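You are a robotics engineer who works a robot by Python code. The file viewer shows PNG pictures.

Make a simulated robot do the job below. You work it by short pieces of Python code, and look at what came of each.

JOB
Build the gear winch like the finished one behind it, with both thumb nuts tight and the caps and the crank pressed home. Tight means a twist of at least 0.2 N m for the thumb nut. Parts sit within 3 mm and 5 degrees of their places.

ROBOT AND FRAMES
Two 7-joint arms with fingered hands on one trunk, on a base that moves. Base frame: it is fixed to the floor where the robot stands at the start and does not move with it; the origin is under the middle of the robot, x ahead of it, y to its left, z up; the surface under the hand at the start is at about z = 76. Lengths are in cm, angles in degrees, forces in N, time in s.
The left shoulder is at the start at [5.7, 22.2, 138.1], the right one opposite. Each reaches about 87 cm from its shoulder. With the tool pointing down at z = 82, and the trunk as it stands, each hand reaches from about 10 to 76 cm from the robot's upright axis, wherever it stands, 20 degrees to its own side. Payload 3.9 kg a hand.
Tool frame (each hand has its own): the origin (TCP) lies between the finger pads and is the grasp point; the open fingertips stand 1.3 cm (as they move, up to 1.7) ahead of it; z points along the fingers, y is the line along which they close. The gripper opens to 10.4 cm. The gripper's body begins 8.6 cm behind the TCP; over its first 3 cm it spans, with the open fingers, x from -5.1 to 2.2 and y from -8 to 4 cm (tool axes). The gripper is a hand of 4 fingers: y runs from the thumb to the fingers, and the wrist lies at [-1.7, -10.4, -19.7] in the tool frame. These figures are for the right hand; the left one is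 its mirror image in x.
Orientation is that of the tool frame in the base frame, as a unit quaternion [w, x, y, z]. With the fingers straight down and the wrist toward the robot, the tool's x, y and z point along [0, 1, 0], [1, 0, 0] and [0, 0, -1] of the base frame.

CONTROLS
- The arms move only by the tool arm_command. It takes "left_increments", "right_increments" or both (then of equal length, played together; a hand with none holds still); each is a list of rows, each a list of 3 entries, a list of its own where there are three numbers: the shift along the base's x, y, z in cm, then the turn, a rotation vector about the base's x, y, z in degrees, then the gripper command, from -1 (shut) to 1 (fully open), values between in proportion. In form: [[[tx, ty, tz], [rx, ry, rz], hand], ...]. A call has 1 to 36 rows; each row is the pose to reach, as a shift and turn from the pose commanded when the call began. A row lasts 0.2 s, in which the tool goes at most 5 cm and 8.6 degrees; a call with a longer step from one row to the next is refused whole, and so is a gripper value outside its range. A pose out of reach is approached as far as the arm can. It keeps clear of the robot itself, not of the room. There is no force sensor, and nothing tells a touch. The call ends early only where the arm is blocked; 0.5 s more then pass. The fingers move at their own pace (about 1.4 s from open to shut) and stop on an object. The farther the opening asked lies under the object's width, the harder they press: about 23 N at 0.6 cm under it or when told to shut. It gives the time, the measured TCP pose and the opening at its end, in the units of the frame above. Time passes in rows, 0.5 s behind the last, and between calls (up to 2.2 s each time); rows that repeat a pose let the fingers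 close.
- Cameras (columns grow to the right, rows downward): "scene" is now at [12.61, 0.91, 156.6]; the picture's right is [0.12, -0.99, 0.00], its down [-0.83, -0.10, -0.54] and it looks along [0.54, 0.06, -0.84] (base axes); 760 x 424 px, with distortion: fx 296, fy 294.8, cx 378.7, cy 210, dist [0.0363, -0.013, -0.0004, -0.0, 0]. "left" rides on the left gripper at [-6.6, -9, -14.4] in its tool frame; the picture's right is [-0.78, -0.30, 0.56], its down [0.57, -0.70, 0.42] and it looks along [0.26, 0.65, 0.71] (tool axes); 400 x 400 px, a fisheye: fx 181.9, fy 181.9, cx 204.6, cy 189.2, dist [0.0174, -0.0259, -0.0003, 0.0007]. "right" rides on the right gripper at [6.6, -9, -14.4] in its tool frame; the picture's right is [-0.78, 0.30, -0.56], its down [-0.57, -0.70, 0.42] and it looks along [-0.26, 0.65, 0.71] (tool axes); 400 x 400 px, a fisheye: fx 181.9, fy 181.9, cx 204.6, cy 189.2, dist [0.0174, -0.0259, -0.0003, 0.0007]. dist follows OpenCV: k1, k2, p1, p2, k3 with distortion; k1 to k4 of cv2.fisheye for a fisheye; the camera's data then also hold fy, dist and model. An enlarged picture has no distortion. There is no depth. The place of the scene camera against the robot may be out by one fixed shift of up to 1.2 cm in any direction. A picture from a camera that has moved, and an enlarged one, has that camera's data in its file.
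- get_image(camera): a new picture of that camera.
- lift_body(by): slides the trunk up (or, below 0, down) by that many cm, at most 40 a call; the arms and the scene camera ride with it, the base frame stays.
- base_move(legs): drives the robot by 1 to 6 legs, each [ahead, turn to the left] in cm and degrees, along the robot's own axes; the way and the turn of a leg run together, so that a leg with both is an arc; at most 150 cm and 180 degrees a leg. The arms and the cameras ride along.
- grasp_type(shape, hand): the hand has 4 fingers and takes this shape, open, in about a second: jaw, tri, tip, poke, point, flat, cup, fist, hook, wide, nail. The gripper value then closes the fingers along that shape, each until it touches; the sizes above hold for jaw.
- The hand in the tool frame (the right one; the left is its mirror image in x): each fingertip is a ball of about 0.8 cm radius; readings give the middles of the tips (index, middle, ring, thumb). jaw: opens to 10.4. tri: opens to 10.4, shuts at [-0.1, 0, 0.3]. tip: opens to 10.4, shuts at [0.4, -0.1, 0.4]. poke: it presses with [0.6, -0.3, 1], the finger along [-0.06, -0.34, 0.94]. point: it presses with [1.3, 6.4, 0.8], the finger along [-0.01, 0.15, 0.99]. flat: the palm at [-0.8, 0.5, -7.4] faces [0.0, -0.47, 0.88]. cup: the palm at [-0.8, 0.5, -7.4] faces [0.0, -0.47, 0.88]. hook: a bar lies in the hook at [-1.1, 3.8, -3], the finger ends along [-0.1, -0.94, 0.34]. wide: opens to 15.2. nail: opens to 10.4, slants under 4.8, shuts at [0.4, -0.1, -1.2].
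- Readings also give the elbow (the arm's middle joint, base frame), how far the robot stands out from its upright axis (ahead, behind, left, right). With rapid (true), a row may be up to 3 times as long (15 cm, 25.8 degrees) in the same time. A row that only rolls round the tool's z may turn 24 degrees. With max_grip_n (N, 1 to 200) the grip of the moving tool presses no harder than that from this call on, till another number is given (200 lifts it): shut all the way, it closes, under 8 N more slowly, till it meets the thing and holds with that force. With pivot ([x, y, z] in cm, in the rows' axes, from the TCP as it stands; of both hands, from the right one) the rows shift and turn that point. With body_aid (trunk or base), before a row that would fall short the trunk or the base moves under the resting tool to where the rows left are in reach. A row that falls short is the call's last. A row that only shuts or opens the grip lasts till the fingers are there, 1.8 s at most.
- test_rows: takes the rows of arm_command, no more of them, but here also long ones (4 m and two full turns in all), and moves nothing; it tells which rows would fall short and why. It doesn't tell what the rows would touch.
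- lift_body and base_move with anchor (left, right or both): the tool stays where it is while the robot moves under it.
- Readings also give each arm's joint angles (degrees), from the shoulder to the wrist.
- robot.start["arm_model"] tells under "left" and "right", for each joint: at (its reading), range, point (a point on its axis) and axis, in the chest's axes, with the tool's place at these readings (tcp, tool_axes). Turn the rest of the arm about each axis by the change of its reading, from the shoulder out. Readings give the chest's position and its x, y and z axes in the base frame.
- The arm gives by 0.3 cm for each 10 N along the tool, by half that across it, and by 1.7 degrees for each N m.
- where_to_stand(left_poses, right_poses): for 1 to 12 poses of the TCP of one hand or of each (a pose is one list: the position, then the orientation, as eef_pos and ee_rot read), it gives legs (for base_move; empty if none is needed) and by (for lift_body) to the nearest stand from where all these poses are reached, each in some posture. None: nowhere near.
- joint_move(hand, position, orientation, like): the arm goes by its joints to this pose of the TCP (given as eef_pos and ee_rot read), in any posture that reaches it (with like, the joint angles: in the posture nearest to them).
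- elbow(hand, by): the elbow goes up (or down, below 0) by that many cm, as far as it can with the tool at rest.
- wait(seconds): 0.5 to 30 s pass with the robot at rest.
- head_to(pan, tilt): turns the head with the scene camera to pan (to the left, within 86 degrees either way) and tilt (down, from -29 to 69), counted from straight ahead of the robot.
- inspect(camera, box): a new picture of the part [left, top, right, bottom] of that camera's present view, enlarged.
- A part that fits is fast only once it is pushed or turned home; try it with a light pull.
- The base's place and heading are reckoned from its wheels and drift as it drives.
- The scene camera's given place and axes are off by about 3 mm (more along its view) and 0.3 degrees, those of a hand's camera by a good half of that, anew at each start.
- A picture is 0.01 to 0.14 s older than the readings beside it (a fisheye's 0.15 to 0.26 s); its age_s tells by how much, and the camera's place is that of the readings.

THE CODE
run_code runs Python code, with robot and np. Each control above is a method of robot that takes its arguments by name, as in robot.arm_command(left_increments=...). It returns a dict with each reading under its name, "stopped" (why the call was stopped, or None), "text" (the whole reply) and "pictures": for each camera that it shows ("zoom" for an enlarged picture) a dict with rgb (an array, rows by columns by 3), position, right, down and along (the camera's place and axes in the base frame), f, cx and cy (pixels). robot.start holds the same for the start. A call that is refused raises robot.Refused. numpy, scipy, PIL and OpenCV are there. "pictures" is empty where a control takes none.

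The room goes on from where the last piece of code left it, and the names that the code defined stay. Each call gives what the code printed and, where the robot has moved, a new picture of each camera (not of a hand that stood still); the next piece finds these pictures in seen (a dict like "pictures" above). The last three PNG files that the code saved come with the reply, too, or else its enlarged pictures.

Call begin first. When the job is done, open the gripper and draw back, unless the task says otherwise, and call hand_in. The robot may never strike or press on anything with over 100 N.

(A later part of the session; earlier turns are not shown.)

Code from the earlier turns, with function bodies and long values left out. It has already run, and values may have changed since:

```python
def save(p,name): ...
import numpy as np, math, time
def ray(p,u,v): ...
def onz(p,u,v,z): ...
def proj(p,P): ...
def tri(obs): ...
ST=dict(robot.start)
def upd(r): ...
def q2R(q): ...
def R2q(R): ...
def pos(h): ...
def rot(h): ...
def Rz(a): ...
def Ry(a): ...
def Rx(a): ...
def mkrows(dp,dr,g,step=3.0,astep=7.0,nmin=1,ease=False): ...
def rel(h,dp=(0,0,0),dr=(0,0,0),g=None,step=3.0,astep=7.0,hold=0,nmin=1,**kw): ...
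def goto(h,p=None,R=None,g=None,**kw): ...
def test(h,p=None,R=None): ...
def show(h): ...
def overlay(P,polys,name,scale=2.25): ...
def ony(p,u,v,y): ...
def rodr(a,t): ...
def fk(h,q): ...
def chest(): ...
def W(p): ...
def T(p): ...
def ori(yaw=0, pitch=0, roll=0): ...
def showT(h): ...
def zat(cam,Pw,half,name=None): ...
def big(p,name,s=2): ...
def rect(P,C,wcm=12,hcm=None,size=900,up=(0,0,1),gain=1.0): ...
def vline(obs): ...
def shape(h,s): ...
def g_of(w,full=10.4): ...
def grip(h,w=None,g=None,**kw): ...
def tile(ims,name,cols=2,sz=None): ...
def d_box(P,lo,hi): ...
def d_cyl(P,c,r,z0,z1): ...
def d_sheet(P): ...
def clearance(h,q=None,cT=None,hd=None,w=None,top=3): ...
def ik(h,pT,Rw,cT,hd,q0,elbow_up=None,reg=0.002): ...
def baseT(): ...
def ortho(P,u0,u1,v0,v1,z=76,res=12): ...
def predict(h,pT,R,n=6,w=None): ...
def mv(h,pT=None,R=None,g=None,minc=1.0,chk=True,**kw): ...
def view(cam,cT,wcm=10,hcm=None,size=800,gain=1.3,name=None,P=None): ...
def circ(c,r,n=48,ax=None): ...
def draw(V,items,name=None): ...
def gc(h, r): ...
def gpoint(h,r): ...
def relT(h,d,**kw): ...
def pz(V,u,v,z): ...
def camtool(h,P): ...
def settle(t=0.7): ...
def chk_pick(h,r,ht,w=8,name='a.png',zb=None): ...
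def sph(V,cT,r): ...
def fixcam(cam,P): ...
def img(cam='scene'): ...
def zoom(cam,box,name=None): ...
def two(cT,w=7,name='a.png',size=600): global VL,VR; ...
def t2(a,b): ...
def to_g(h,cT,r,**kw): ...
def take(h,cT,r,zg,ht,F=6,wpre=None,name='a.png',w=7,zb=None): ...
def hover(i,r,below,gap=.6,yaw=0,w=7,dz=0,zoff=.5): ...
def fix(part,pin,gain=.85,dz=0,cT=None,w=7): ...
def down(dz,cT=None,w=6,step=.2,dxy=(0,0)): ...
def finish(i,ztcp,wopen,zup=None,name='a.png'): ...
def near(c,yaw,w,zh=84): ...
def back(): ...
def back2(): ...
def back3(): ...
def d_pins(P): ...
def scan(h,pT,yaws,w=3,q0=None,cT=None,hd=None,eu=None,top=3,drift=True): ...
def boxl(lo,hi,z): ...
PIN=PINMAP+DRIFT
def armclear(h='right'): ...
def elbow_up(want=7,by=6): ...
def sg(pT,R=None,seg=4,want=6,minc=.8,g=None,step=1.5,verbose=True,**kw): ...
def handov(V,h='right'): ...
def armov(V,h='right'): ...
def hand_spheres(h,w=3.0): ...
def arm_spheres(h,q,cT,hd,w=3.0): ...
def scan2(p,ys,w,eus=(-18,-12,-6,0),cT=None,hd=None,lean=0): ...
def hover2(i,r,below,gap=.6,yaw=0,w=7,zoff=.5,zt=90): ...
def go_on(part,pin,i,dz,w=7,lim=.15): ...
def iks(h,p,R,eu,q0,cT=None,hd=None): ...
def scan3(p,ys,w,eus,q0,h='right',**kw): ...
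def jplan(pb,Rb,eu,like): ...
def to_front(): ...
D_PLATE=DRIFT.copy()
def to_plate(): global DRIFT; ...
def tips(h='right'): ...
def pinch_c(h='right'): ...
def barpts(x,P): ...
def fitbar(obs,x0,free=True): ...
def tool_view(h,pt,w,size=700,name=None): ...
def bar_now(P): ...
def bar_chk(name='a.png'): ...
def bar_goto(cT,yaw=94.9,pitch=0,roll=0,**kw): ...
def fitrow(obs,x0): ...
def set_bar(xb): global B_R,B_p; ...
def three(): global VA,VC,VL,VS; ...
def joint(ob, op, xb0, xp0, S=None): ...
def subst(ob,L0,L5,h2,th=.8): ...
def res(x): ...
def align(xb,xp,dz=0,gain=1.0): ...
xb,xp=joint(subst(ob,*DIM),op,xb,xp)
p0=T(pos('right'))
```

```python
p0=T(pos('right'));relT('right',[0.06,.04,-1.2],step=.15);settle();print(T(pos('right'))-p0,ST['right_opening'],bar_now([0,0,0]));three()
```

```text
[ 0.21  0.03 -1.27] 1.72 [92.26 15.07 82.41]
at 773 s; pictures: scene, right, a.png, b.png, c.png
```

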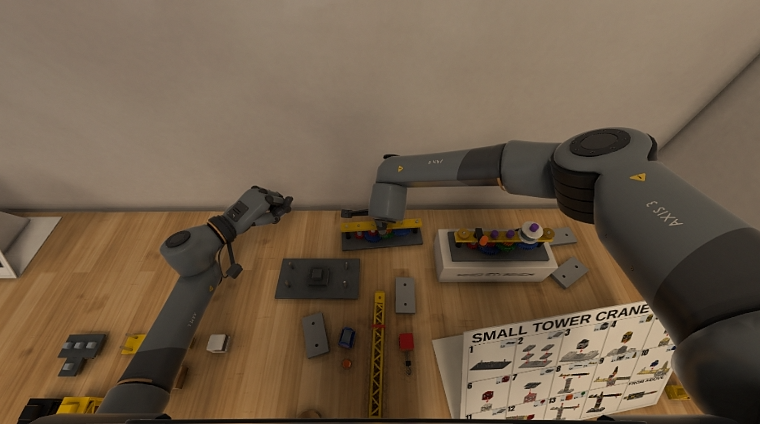

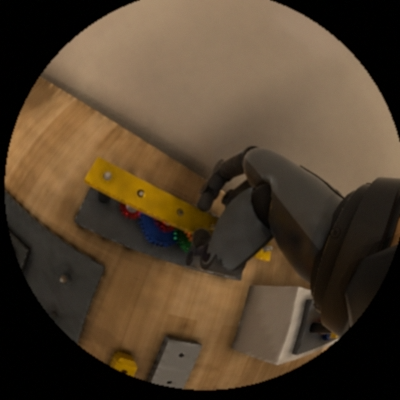

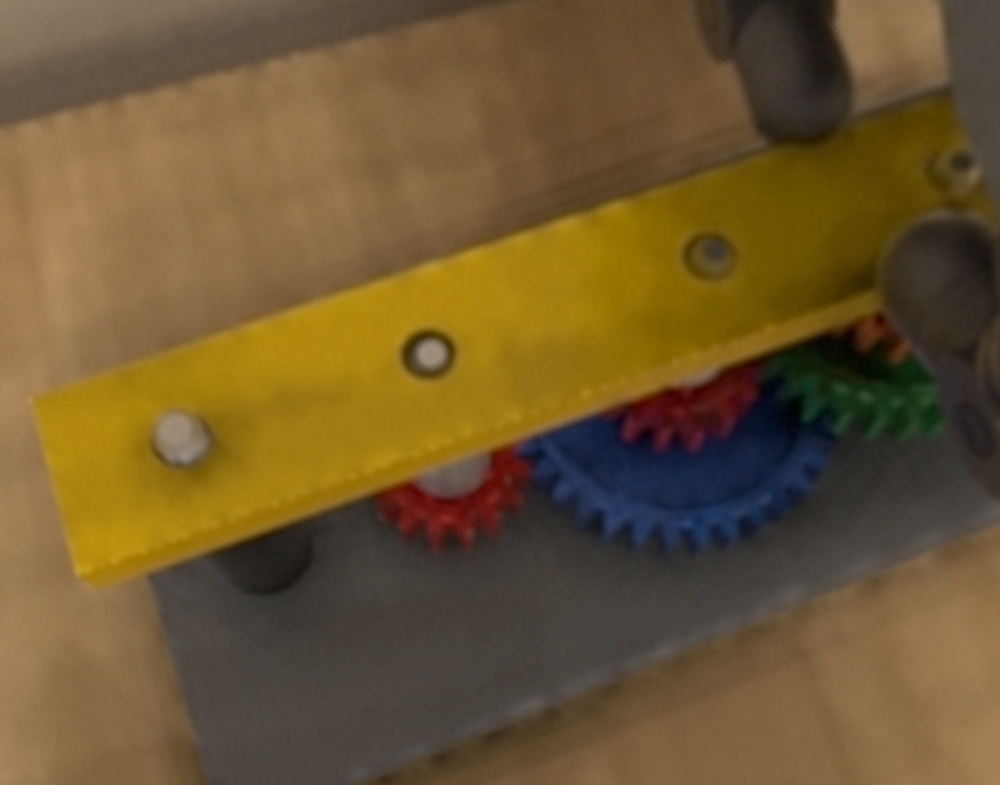

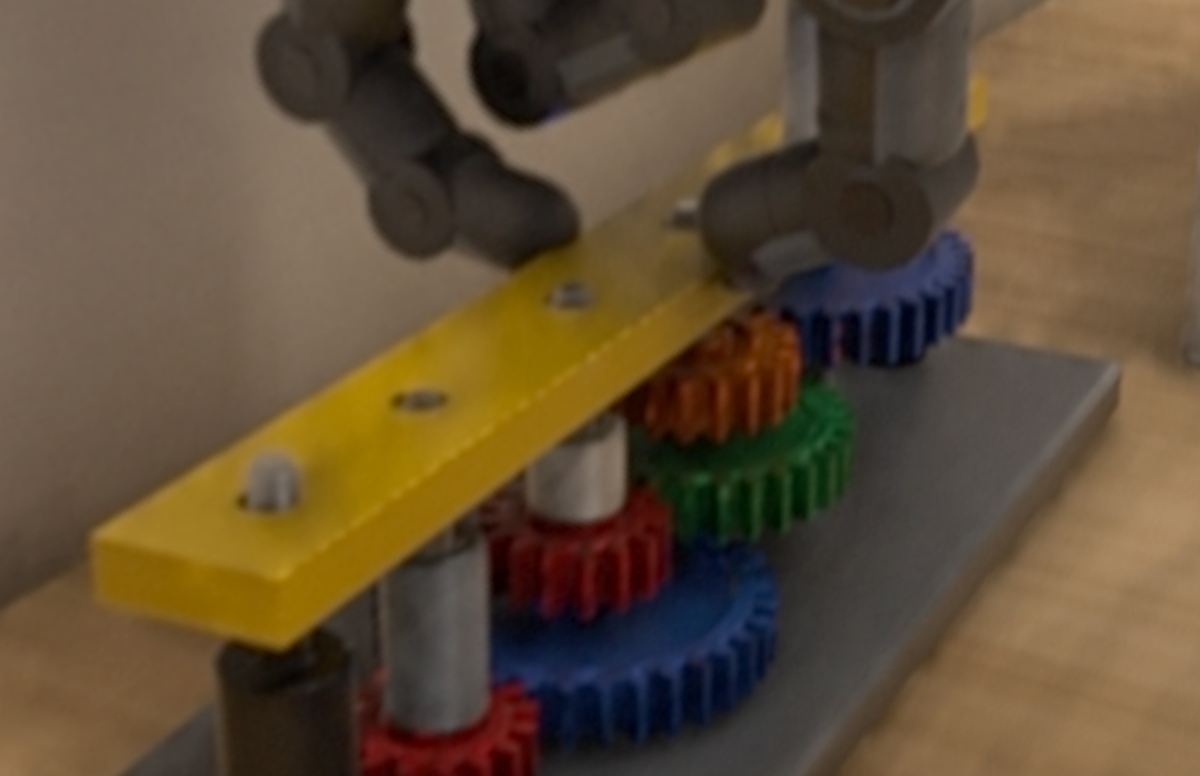

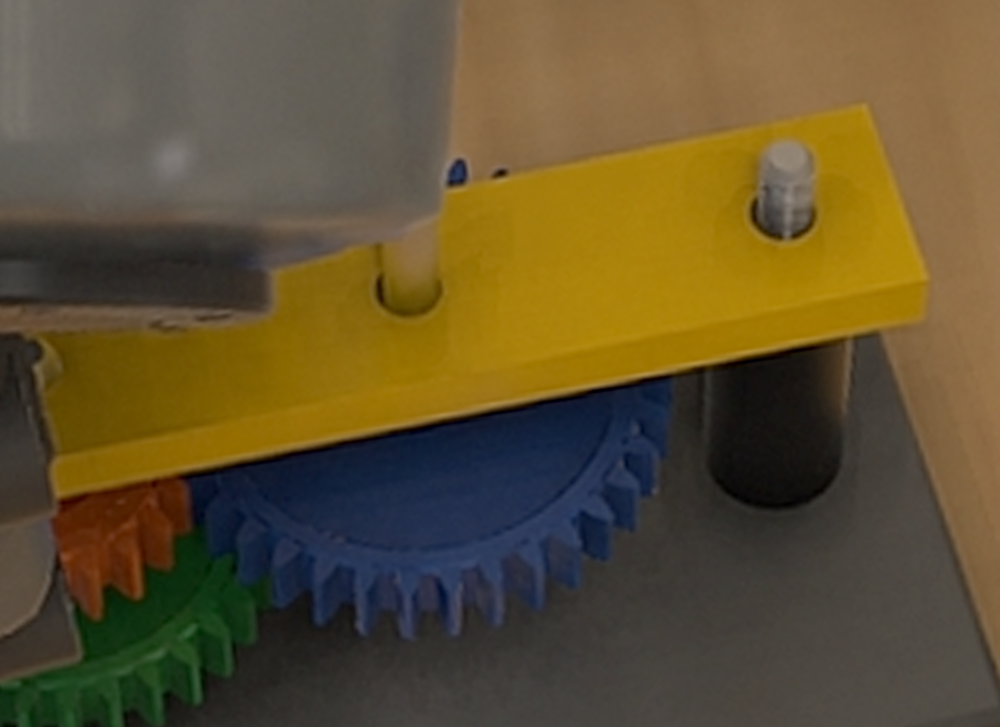

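```python
p0=T(pos('right'));relT('right',[0.0,0,-.75],step=.15);settle();print(T(pos('right'))-p0,ST['right_opening'],bar_now([0,0,0]))
grip('right',3.6);settle()
relT('right',[0,.5,9],step=1);settle()
VL=view('left',[92.3,16.5,81],17,11,1200,name='b.png')
sg([89,8,99],ori(-15),seg=7,step=2);settle()
VS=view('scene',[92.4,15,80.5],26,13,1400,name='c.png')
```

```text
[-0.05 -0.11 -0.75] 1.72 [92.21 14.96 81.66]
arm-sheet [22.2, 21.1] [(9.6, 'back', 'hand5'), (11.9, 'model', 'hand1'), (14.3, 'ped', 'hand1')]
at 783 s; pictures: scene, right, b.png, c.png
```

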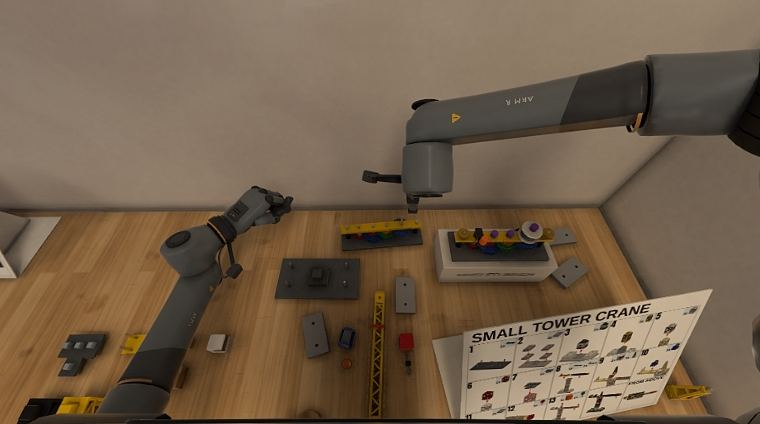

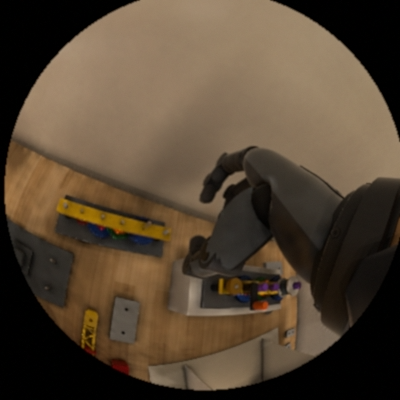

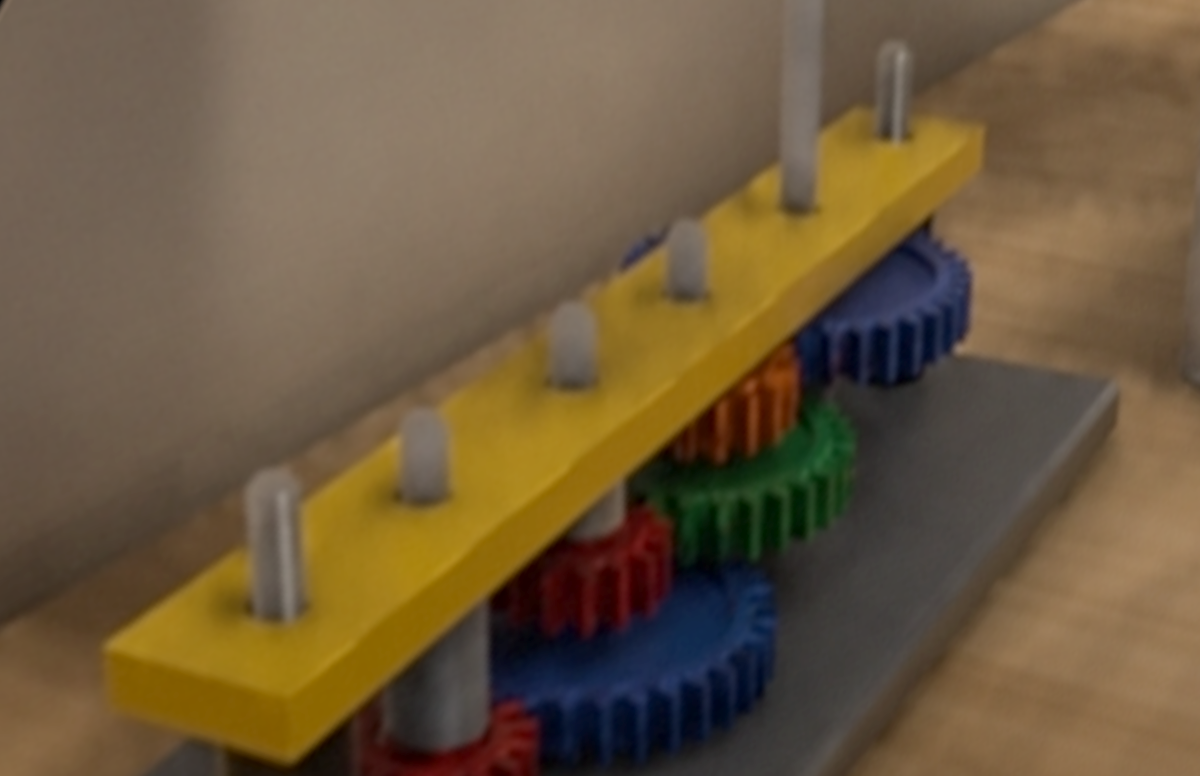

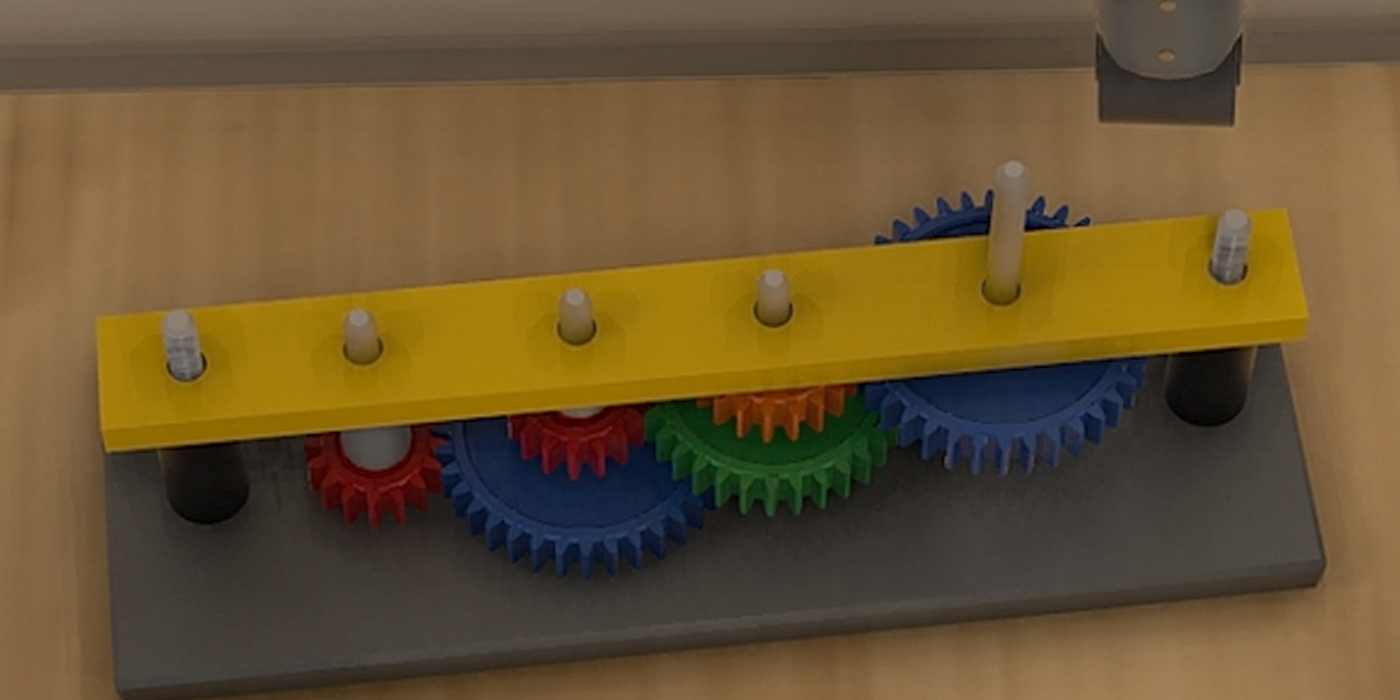

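```python
shape('right','tri');grip('right',4.0)
to_front();DRIFT=np.array([0,1.1,0]) if len(D_PLATE)==3 else np.array([0,1.1])
A=view('scene',[39,-19.5,76.7],8,8,500);B=view('scene',[39.6,11.3,76.7],8,8,500);C=view('scene',[40,-35,76.7],18,18,500)
tile([A,B,C],'a.png',3,500)
view('scene',[43,20,78],30,22,1100,name='b.png');
```

```text
[14.96 15.61  0.1 ]
right T [ 66.06 -11.8  112.19] ypr [-60.18  -0.22   0.08] open 3.97 J [90.3, 77.5, -96.0, 111.7, -115.4, 86.0, -63.6] elbowT [ 40.72 -28.4  145.63] chestT [ 14.45  15.63 136.93]
arm-sheet [25.1, 25.8, 26.9, 28.4] [(11.1, 'rwall', 'elbow'), (13.3, 'sheet', 'hand0'), (27.9, 'tower', 'hand1')]
arm-sheet [27.6, 27.3, 27.4] [(11.6, 'rwall', 'elbow'), (18.6, 'sheet', 'hand0'), (20.3, 'tower', 'hand0')]
right T [ 43.09 -33.98 103.88] ypr [-84.87  -0.13  -0.1 ] open 3.97 J [76.6, 125.3, -114.2, 131.2, -133.2, 68.3, -57.2] elbowT [ 17.48 -33.19 147.31] chestT [ 14.83  15.57 137.13]
at 799 s; pictures: scene, right, left, a.png, b.png
```

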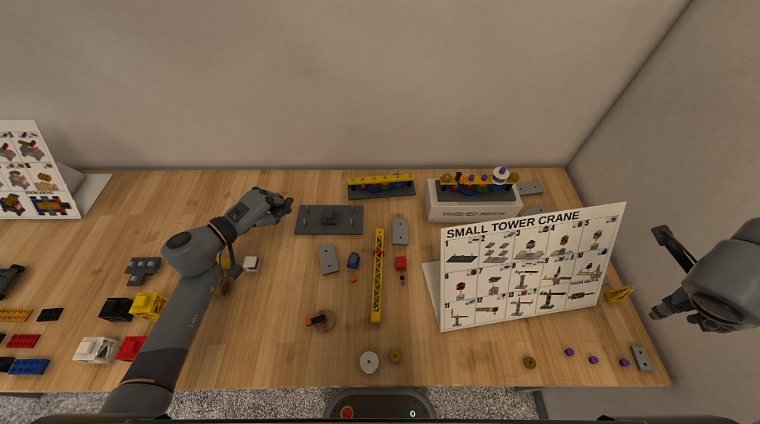

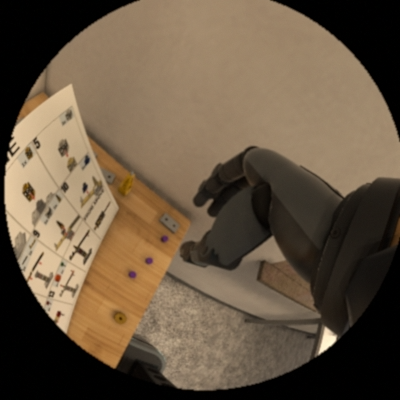

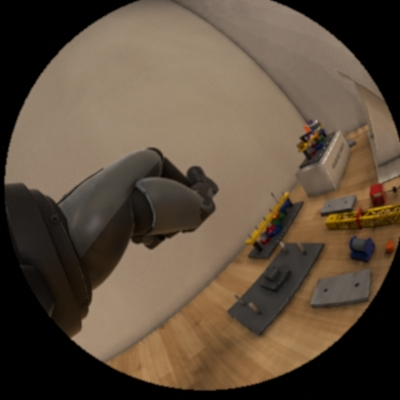

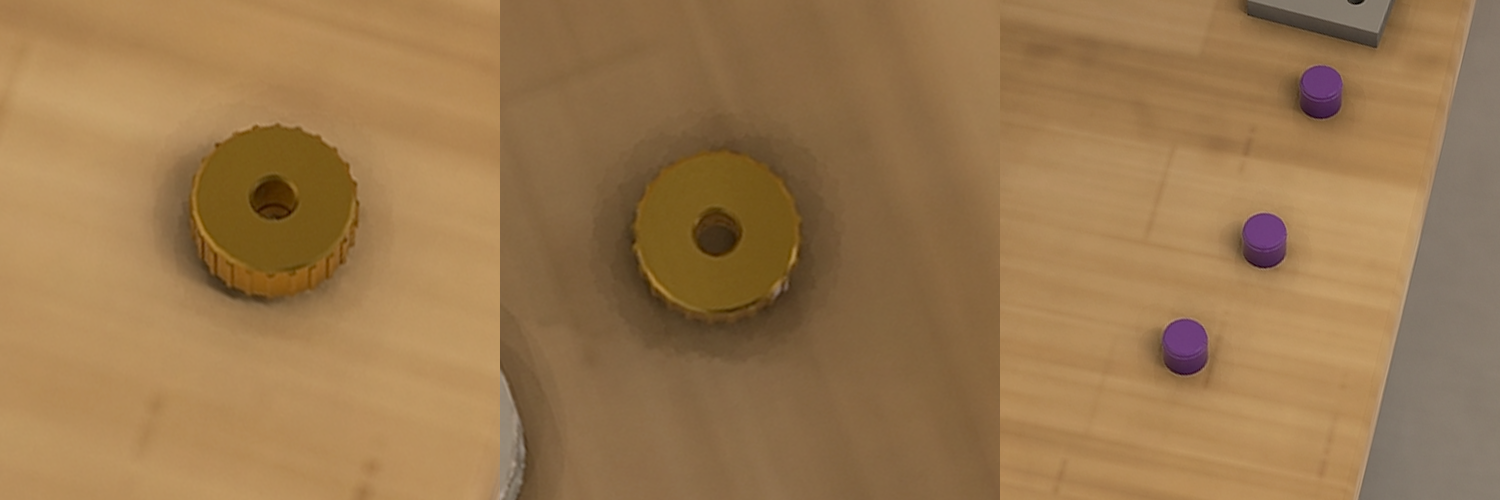

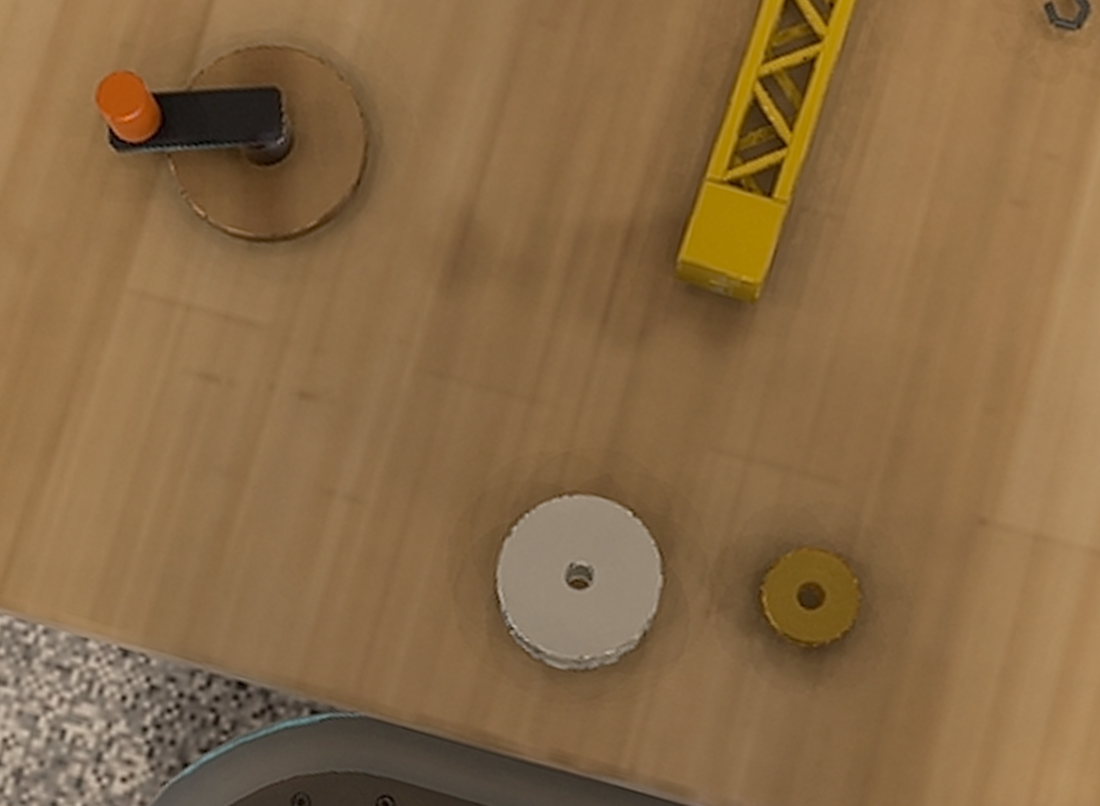

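```python
N2=pz(A,274,199,77.4);N1=pz(B,717,232,77.4) if False else pz(B,217,232,77.4);print(N2,N1)
print([pz(C,u,v,77.3) for u,v in [(321,83),(264,231),(185,338)]])
q0=np.array(ST['right_joint angles'])
print('nut2');scan3([38.7,-19,77.4],[-60,-85],4,[118,126],q0)
print('nut1');scan3([39.6,11.3,77.4],[0,-30,-60,-85],4,[118,126],q0)
print(ST['right_joint angles'],[ (j['range']) for j in robot.start['arm_model']['right']['joints']] if 'joints' in robot.start['arm_model']['right'] else robot.start['arm_model']['right'].keys())
```

```text
[ 38.8  -20.15  77.4 ] [39.94 11.73 77.4 ]
[array([ 39.07, -42.45,  77.3 ]), array([ 39.59, -35.51,  77.3 ]), array([ 41.22, -30.49,  77.3 ])]
nut2
  -60 ez 126.7 err 0.02 [  55.   51. -131.  106. -162.   72.   -5.] [(7.1, 'sheet', 'hand3'), (9.7, 'stand', 'hand3'), (20.2, 'rwall', 'elbow'), (23.2, 'tower', 'hand5')]
  -60 ez 126.7 err 0.0 [  55.   51. -131.  106. -162.   72.   -5.] [(7.1, 'sheet', 'hand3'), (9.7, 'stand', 'hand3'), (20.2, 'rwall', 'elbow'), (23.2, 'tower', 'hand5')]
  -85 ez 122.7 err 0.01 [  17.   63.  -78.  105. -162.   82.  -24.] [(7.9, 'sheet', 'hand19'), (11.1, 'stand', 'hand3'), (13.6, 'rwall', 'elbow'), (23.2, 'tower', 'hand5')]
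  -85 ez 126.0 err 0.0 [  47.   56. -116.  101. -147.   74.   -3.] [(7.9, 'sheet', 'hand19'), (11.1, 'stand', 'hand3'), (17.8, 'rwall', 'elbow'), (23.1, 'tower', 'hand5')]
nut1
  0 ez 123.4 err 0.01 [  66.    5. -134.   99. -162.   79.  -30.] [(7.6, 'sheet', 'hand10'), (9.9, 'stand', 'hand4'), (34.5, 'model', 'elbow'), (35.1, 'ped', 'hand6')]
  0 ez 126.0 err 0.0 [  75.   -9. -142.   97. -151.   74.  -16.] [(7.6, 'sheet', 'hand10'), (9.9, 'stand', 'hand4'), (35.1, 'ped', 'hand6'), (38.6, 'model', 'elbow')]
  -30 ez 118.0 err 0.0 [  50.   14. -115.   94. -161.   91.  -30.] [(7.5, 'sheet', 'hand6'), (9.9, 'stand', 'hand4'), (34.0, 'model', 'elbow'), (35.1, 'ped', 'hand5')]
  -30 ez 126.0 err 0.0 [  76.  -14. -140.   87. -127.   72.   -4.] [(7.5, 'sheet', 'hand6'), (9.9, 'stand', 'hand4'), (35.1, 'ped', 'hand5'), (38.9, 'rwall', 'upper')]
  -60 ez 118.0 err 0.0 [  51.    9. -112.   83. -141.   93.  -11.] [(7.5, 'sheet', 'hand5'), (9.9, 'stand', 'hand3'), (33.9, 'model', 'elbow'), (35.8, 'ped', 'hand5')]
  -60 ez 126.0 err 0.0 [  76.  -13. -139.   78. -105.   70.    4.] [(7.5, 'sheet', 'hand5'), (9.9, 'stand', 'hand3'), (35.8, 'ped', 'hand5'), (38.9, 'rwall', 'upper')]
  -85 ez 118.0 err 0.0 [  51.    7. -109.   75. -127.   92.    3.] [(7.6, 'sheet', 'hand3'), (10.8, 'stand', 'hand3'), (34.0, 'model', 'elbow'), (37.0, 'ped', 'fore')]
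  -85 ez 126.0 err 0.0 [  75.  -11. -139.   71.  -88.   67.   10.] [(7.6, 'sheet', 'hand3'), (10.8, 'stand', 'hand3'), (37.2, 'ped', 'hand5'), (38.5, 'model', 'fore')]
[76.6, 125.3, -114.2, 131.2, -133.2, 68.3, -57.2] dict_keys(['at', 'range', 'point', 'axis', 'slides', 'tcp', 'tool_axes', 'ax', 'pt'])
at 799 s; pictures: none, as the robot has not moved
```

```python
sg([39.5,-24,94],ori(-78),seg=6,step=2.5,verbose=False)
sg([38.7,-19.3,84],ori(-70),seg=5,step=2);settle();showT('right')
V=view('right',[38.8,-19.3,77.2],9,9,800,name='a.png')
```

```text
arm-sheet [18.4, 17.0, 15.6] [(10.2, 'sheet', 'hand0'), (12.3, 'stand', 'hand0'), (14.5, 'rwall', 'elbow')]
right T [ 39.   -19.29  84.07] ypr [-69.89   0.22  -0.06] open 3.97 J [53.0, 68.4, -118.3, 119.7, -158.0, 78.9, -12.5] elbowT [ 38.87 -30.54 131.19] chestT [ 14.73  15.47 136.81]
at 806 s; pictures: scene, right, a.png
```

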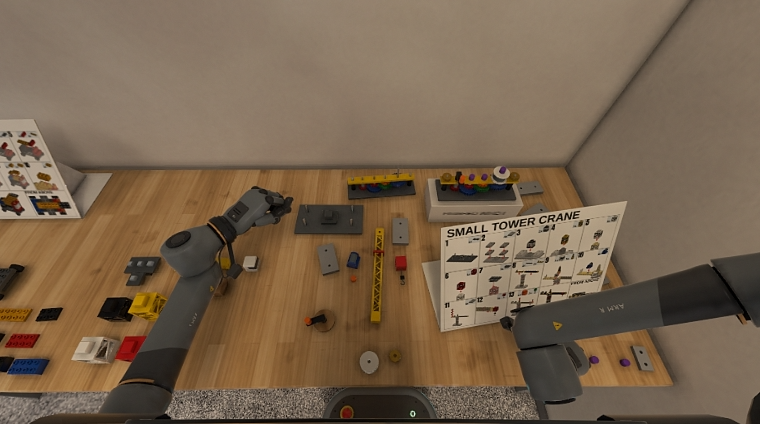

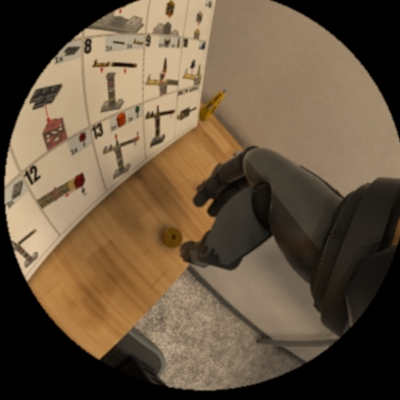

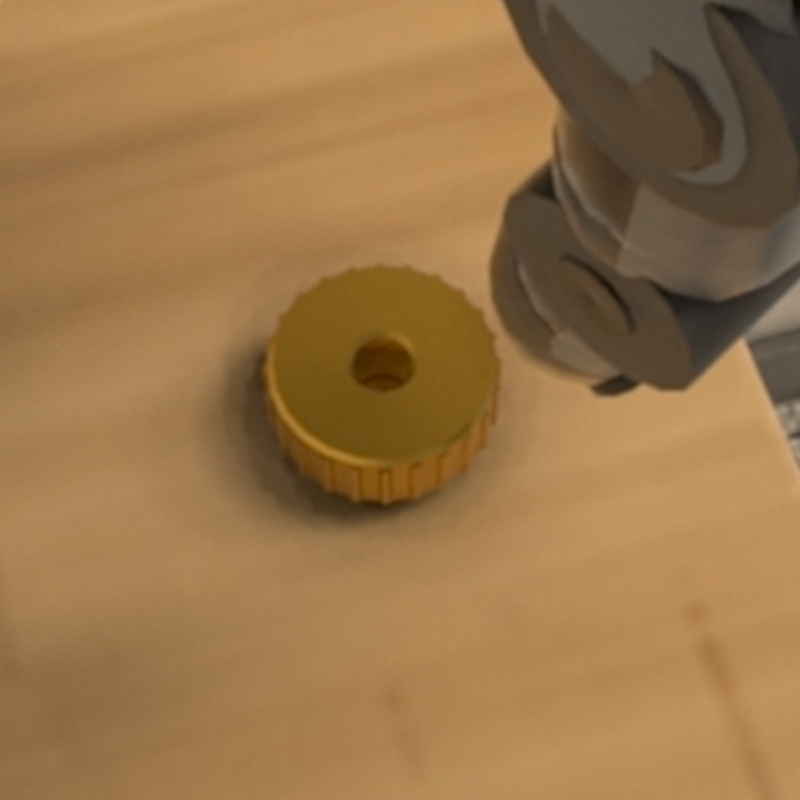

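```python
N2=pz(V,383,364,77.35);print(N2);V0=V
to_g('right',[N2[0],N2[1],78.6],1.3,step=.8);settle()
V=chk_pick('right',1.3,1.35,8)
```

```text
[ 38.88 -19.71  77.35]
gpoint [ 38.73 -19.75  78.65] px [399.5  376.32]
at 808 s; pictures: scene, right, a.png
```

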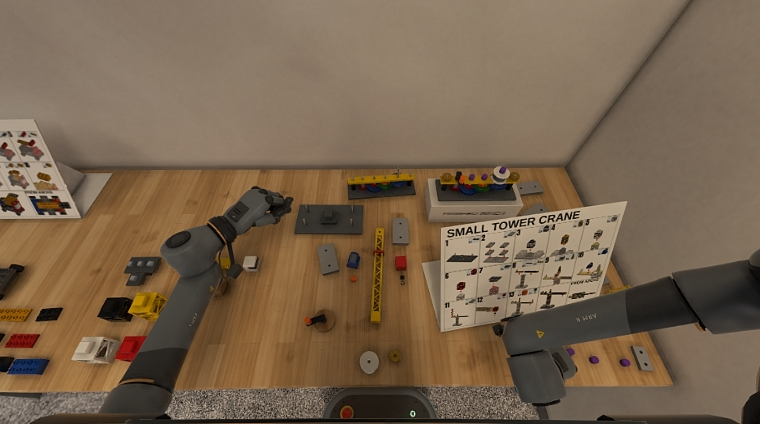

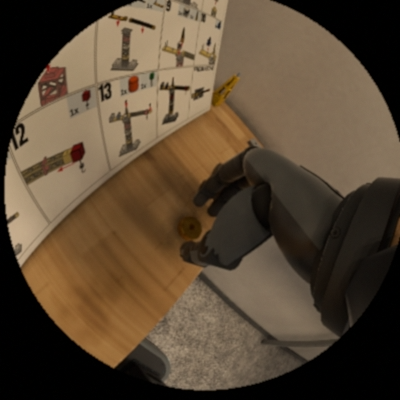

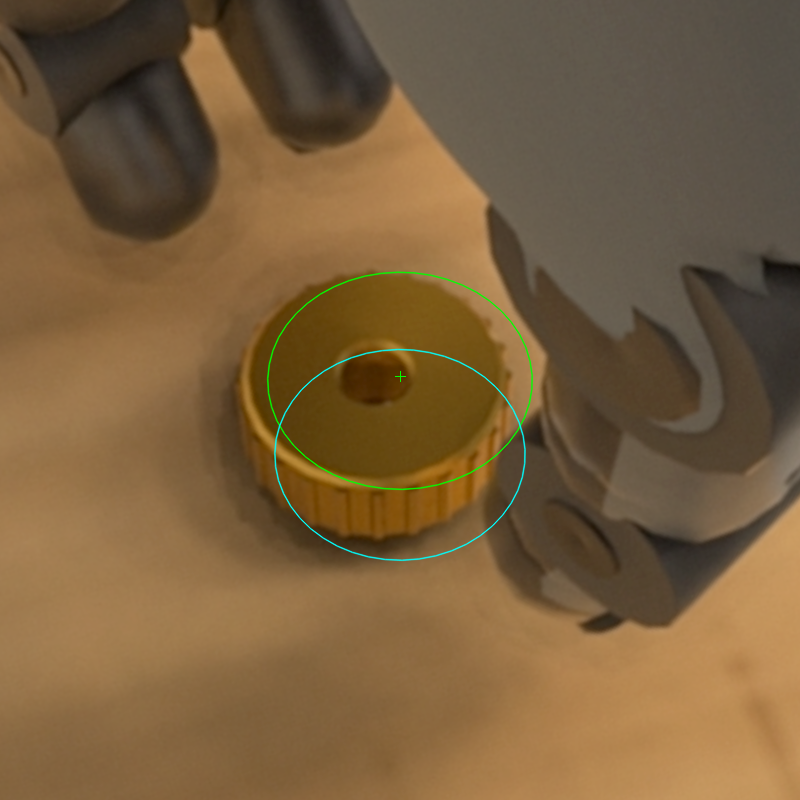

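```python
N2=pz(V,375,372,77.35);print(N2)
take('right',N2,1.3,77.02,1.35,F=8,wpre=3.2,name='a.png',w=7)
relT('right',[0,0,3],step=.7);settle();print(ST['right_opening'],ST['right_fingertips'])
view('right',gpoint('right',1.3),7,7,700,name='b.png');
```

```text
[ 38.94 -19.86  77.35]
residual [ 0.01 -0.06  0.05]
gpoint [ 38.93 -19.8   76.97] px [399.5  370.92]
open 1.79 [[0.79, 1.62, 0.36], [-1.13, 1.56, 0.39], [-3.02, -0.63, -6.3], [-0.09, -1.87, 0.25]]
gpoint [ 38.93 -19.8   76.95] px [399.5  370.91]
1.79 [[0.79, 1.62, 0.36], [-1.13, 1.56, 0.39], [-3.02, -0.48, -6.42], [-0.09, -1.87, 0.25]]
at 815 s; pictures: scene, right, a.png, b.png
```

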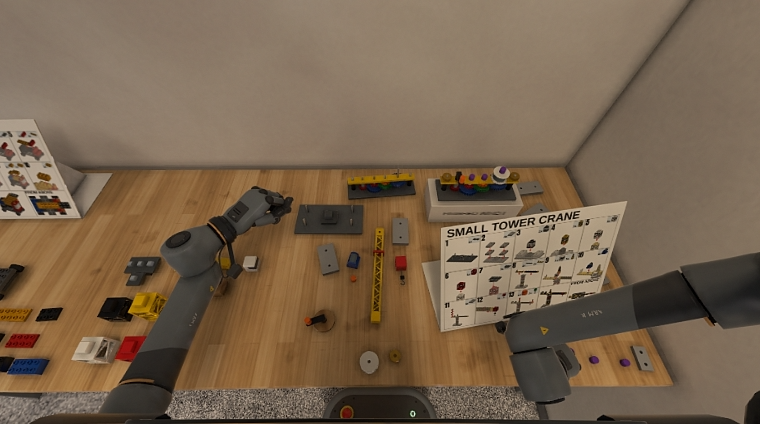

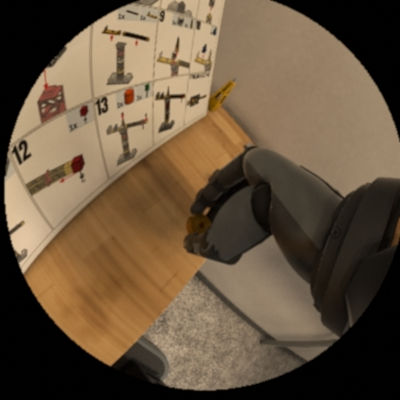

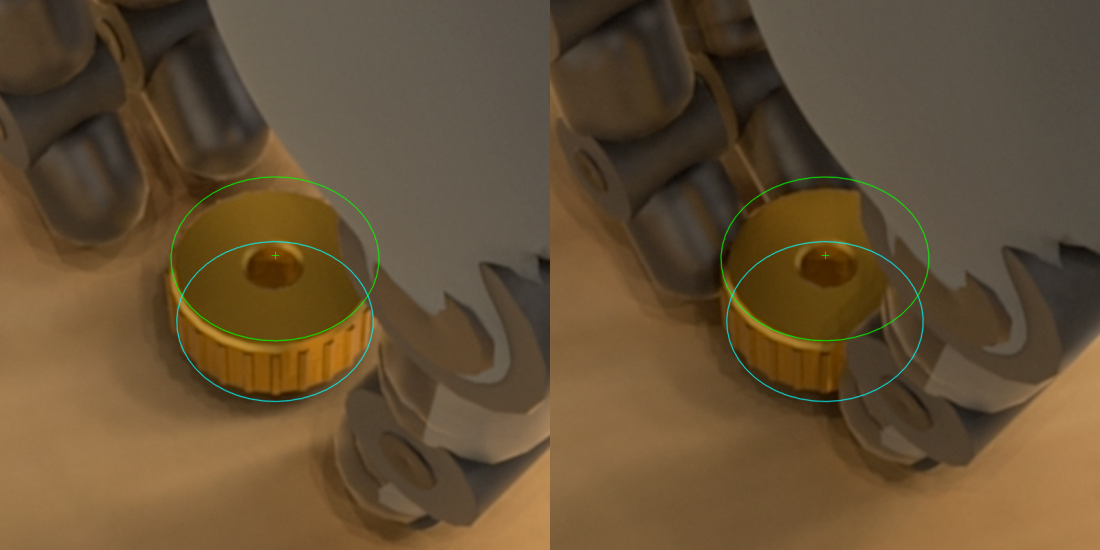

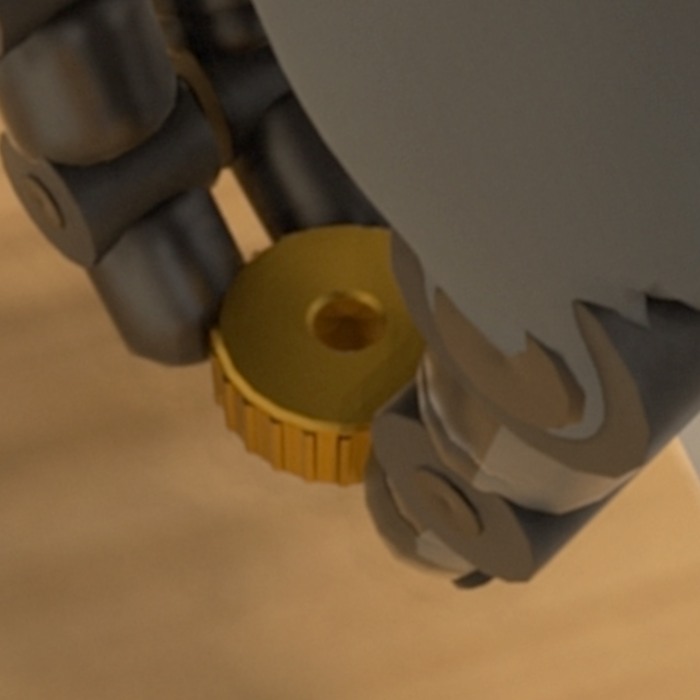

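```python
sg([40,-24,92],ori(-78),seg=6,step=2.2,verbose=False)
to_plate();print(ST['right_opening'])
relT('left',[1,1,-5],step=2);settle();showT('left')
for y in (60,30,0,-30,-60,-90): 
    q,e,ez,cT,hd=iks('right',[91.5,24.6,83],ori(y),124,np.array(ST['right_joint angles']));print(y,round(ez,1),round(e,2),np.round(q),clearance('right',q,cT,hd,4,3))
print(robot.start['arm_model']['right']['range'])
```

```text
arm-sheet [27.5, 26.1, 25.0, 24.6] [(7.7, 'sheet', 'hand2'), (15.8, 'rwall', 'elbow'), (20.7, 'model', 'hand0')]
[36.71 15.74  0.4 ]
left T [92.05 38.71 91.54] ypr [-39.35  45.3    0.17] open 0.0 J [-6.3, 21.4, -1.1, 78.6, -61.4, 44.4, 73.4] elbowT [ 43.09  48.4  104.57] chestT [ 36.77  15.63 131.75]
arm-sheet [24.9, 23.3, 22.0] [(9.7, 'model', 'hand1'), (11.3, 'back', 'hand5'), (14.5, 'ped', 'hand1')]
1.66
left T [92.96 39.72 86.54] ypr [-39.35  45.06   0.02] open 0.0 J [-1.4, 18.7, -0.3, 65.3, -57.5, 48.8, 63.7] elbowT [ 45.97  47.5  104.29] chestT [ 36.78  15.64 131.75]
60 131.7 0.02 [  95.    4. -136.   62. -154.   -4.  -76.] [(6.4, 'back', 'hand9'), (15.8, 'model', 'hand21'), (17.9, 'ped', 'hand17')]
30 124.0 0.0 [  73.   20.  -99.   67. -134.   33. -117.] [(6.6, 'back', 'hand9'), (18.2, 'model', 'hand21'), (18.6, 'sheet', 'upper')]
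0 124.0 0.0 [  75.   12. -101.   64. -138.   54.  -85.] [(6.9, 'back', 'hand6'), (18.8, 'sheet', 'upper'), (19.7, 'ped', 'hand11')]
-30 124.0 0.0 [  78.   -1. -106.   48. -123.   67.  -66.] [(6.9, 'back', 'hand5'), (18.8, 'ped', 'hand10'), (19.0, 'sheet', 'upper')]
-60 121.2 0.04 [  78.  -21. -139.   13.  -76.   74.  -60.] [(8.1, 'back', 'hand5'), (17.1, 'sheet', 'upper'), (18.8, 'ped', 'hand6')]
-90 121.6 3.24 [  69.  -20.  -46.    8. -162.   90.  -45.] [(5.9, 'back', 'hand19'), (13.3, 'sheet', 'elbow'), (17.0, 'ped', 'hand6')]
[[-66.0, 170.0], [-23.0, 147.0], [-147.0, 147.0], [2.0, 144.0], [-164.0, 164.0], [-115.0, 115.0], [-172.0, 172.0]]
at 837 s; pictures: scene, right, left
```

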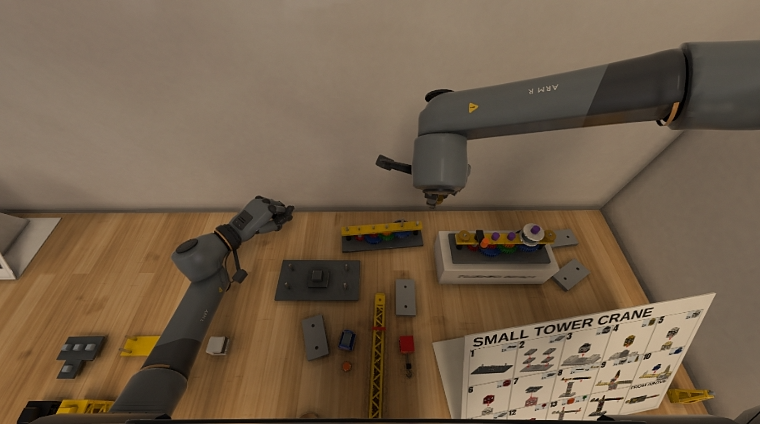

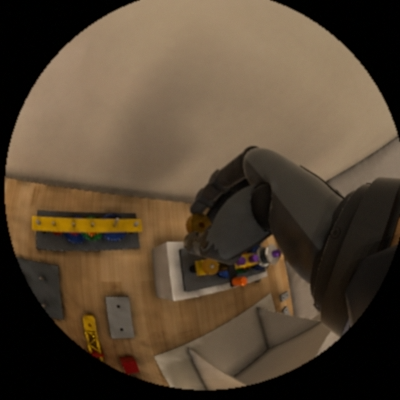

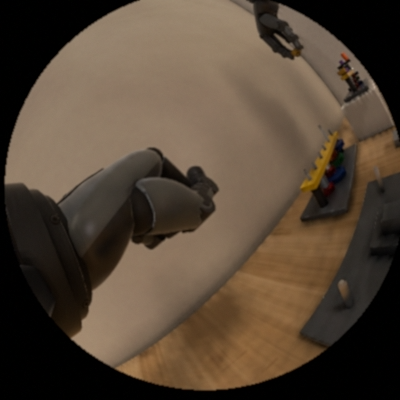

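```python
hover2(0,1.3,0.95,gap=.7,yaw=25,w=7,zoff=.6,zt=91)
```

```text
right T [91.4  24.58 85.21] ypr [24.92  0.05  0.15] open 1.61 J [77.7, 20.4, -102.0, 71.6, -134.2, 37.5, -106.5] elbowT [ 74.47  -6.82 126.45] chestT [ 36.91  15.68 131.64]
[(6.8, 'back', 'hand9'), (20.0, 'model', 'hand21'), (20.5, 'ped', 'hand11')]
cams [75.88 45.19 90.25] [80.48 26.56 99.62]
at 846 s; pictures: scene, right, a.png
```

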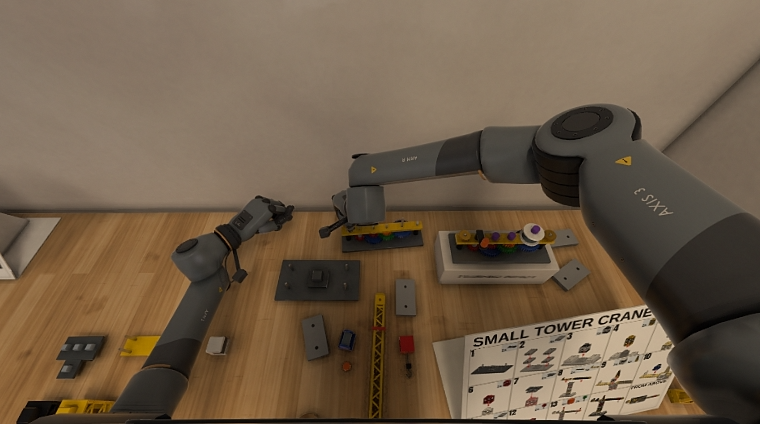

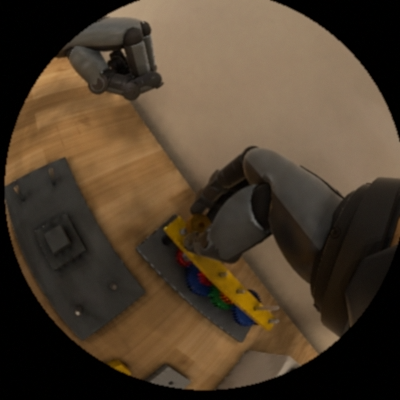

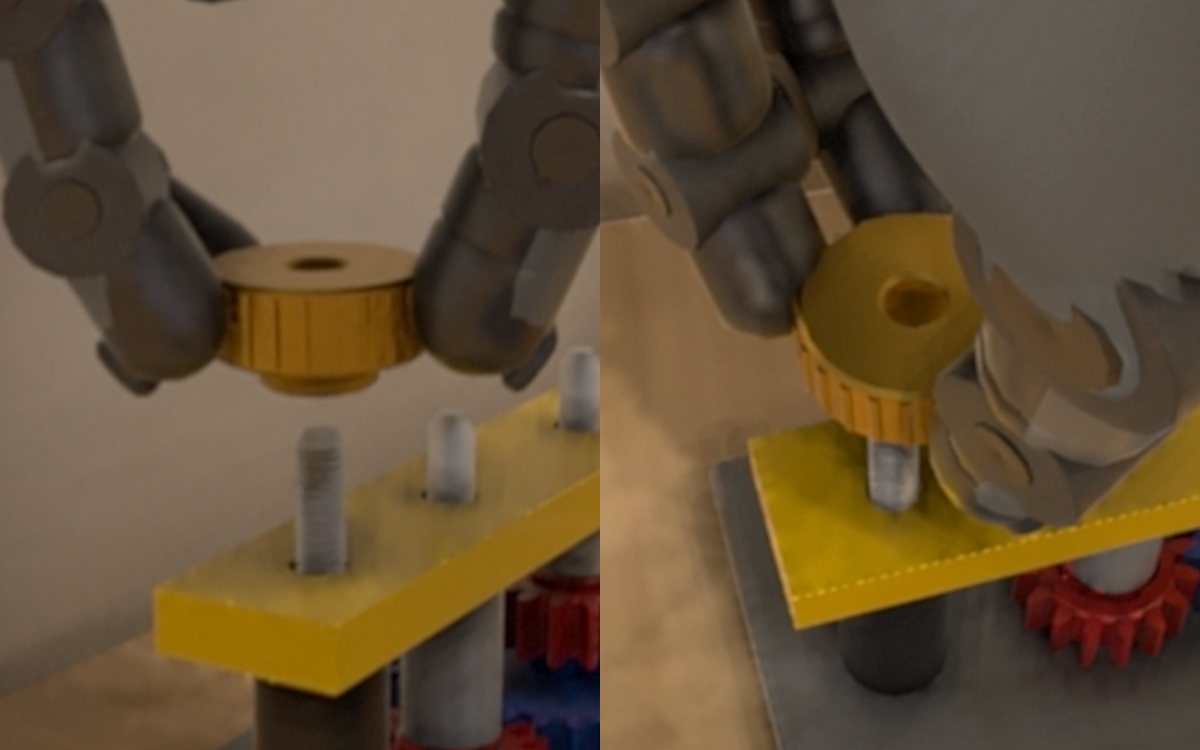

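```python
top,e1=t2((317,263),(913,300));pb,e2=t2((321,565),(894,490));print(top,e1,pb,e2)
fix(top,pb,gain=.9,dz=-.2,cT=PIN[0]+[0,0,.3],w=6)
```

```text
[91.46 24.42 85.04] 0.07 [91.21 24.68 81.48] 0.08
offset [-0.25  0.26  0.  ]
moved [-0.39  0.18 -0.34]
cams [75.88 45.19 90.25] [80.19 26.75 99.52]
at 847 s; pictures: scene, right, a.png
```

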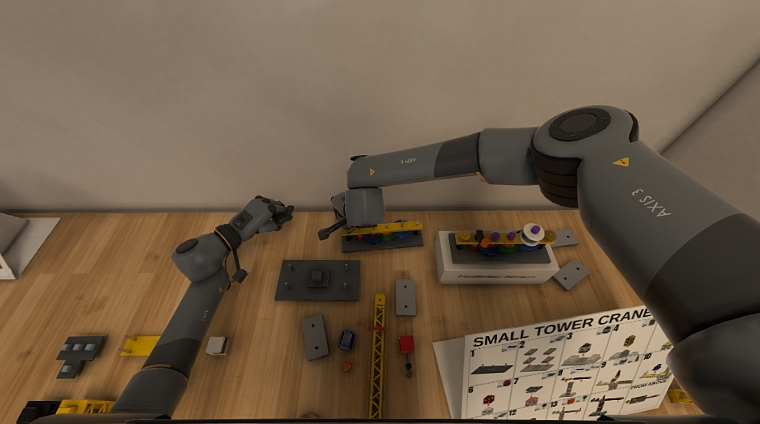

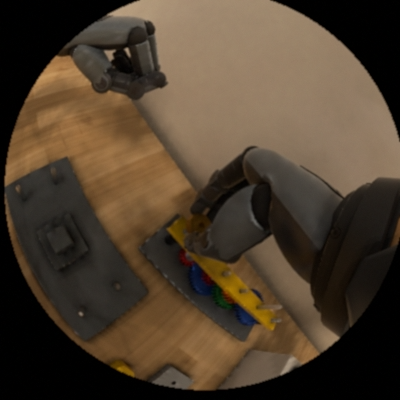

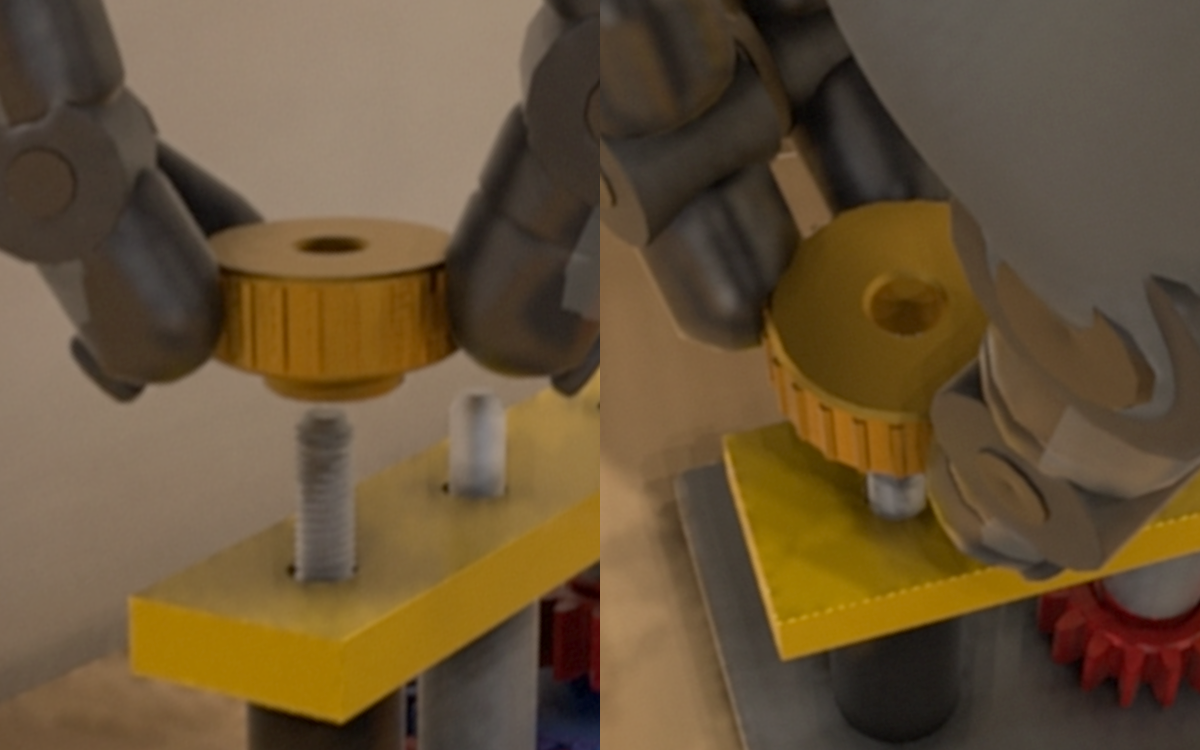

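```python
p0=T(pos('right'));relT('right',[.08,.04,0],nmin=2);relT('right',[0,0,-.6],step=.12);settle();print(T(pos('right'))-p0,ST['right_opening'],ST['right_fingertips']);showT('right')
two(PIN[0]+[0,0,.3],6)
```

```text
[ 0.08  0.09 -0.54] 1.62 [[0.75, 1.62, 0.47], [-1.1, 1.54, 0.29], [-3.0, -0.4, -6.38], [0.0, -1.82, 0.26]]
right T [91.09 24.85 84.33] ypr [24.92  0.05  0.15] open 1.62 J [76.8, 19.3, -102.1, 70.4, -135.2, 37.3, -106.0] elbowT [ 74.15  -6.49 125.87] chestT [ 36.89  15.69 131.64]
cams [75.86 45.2  90.25] [80.37 26.75 98.88]
at 849 s; pictures: scene, right, a.png
```

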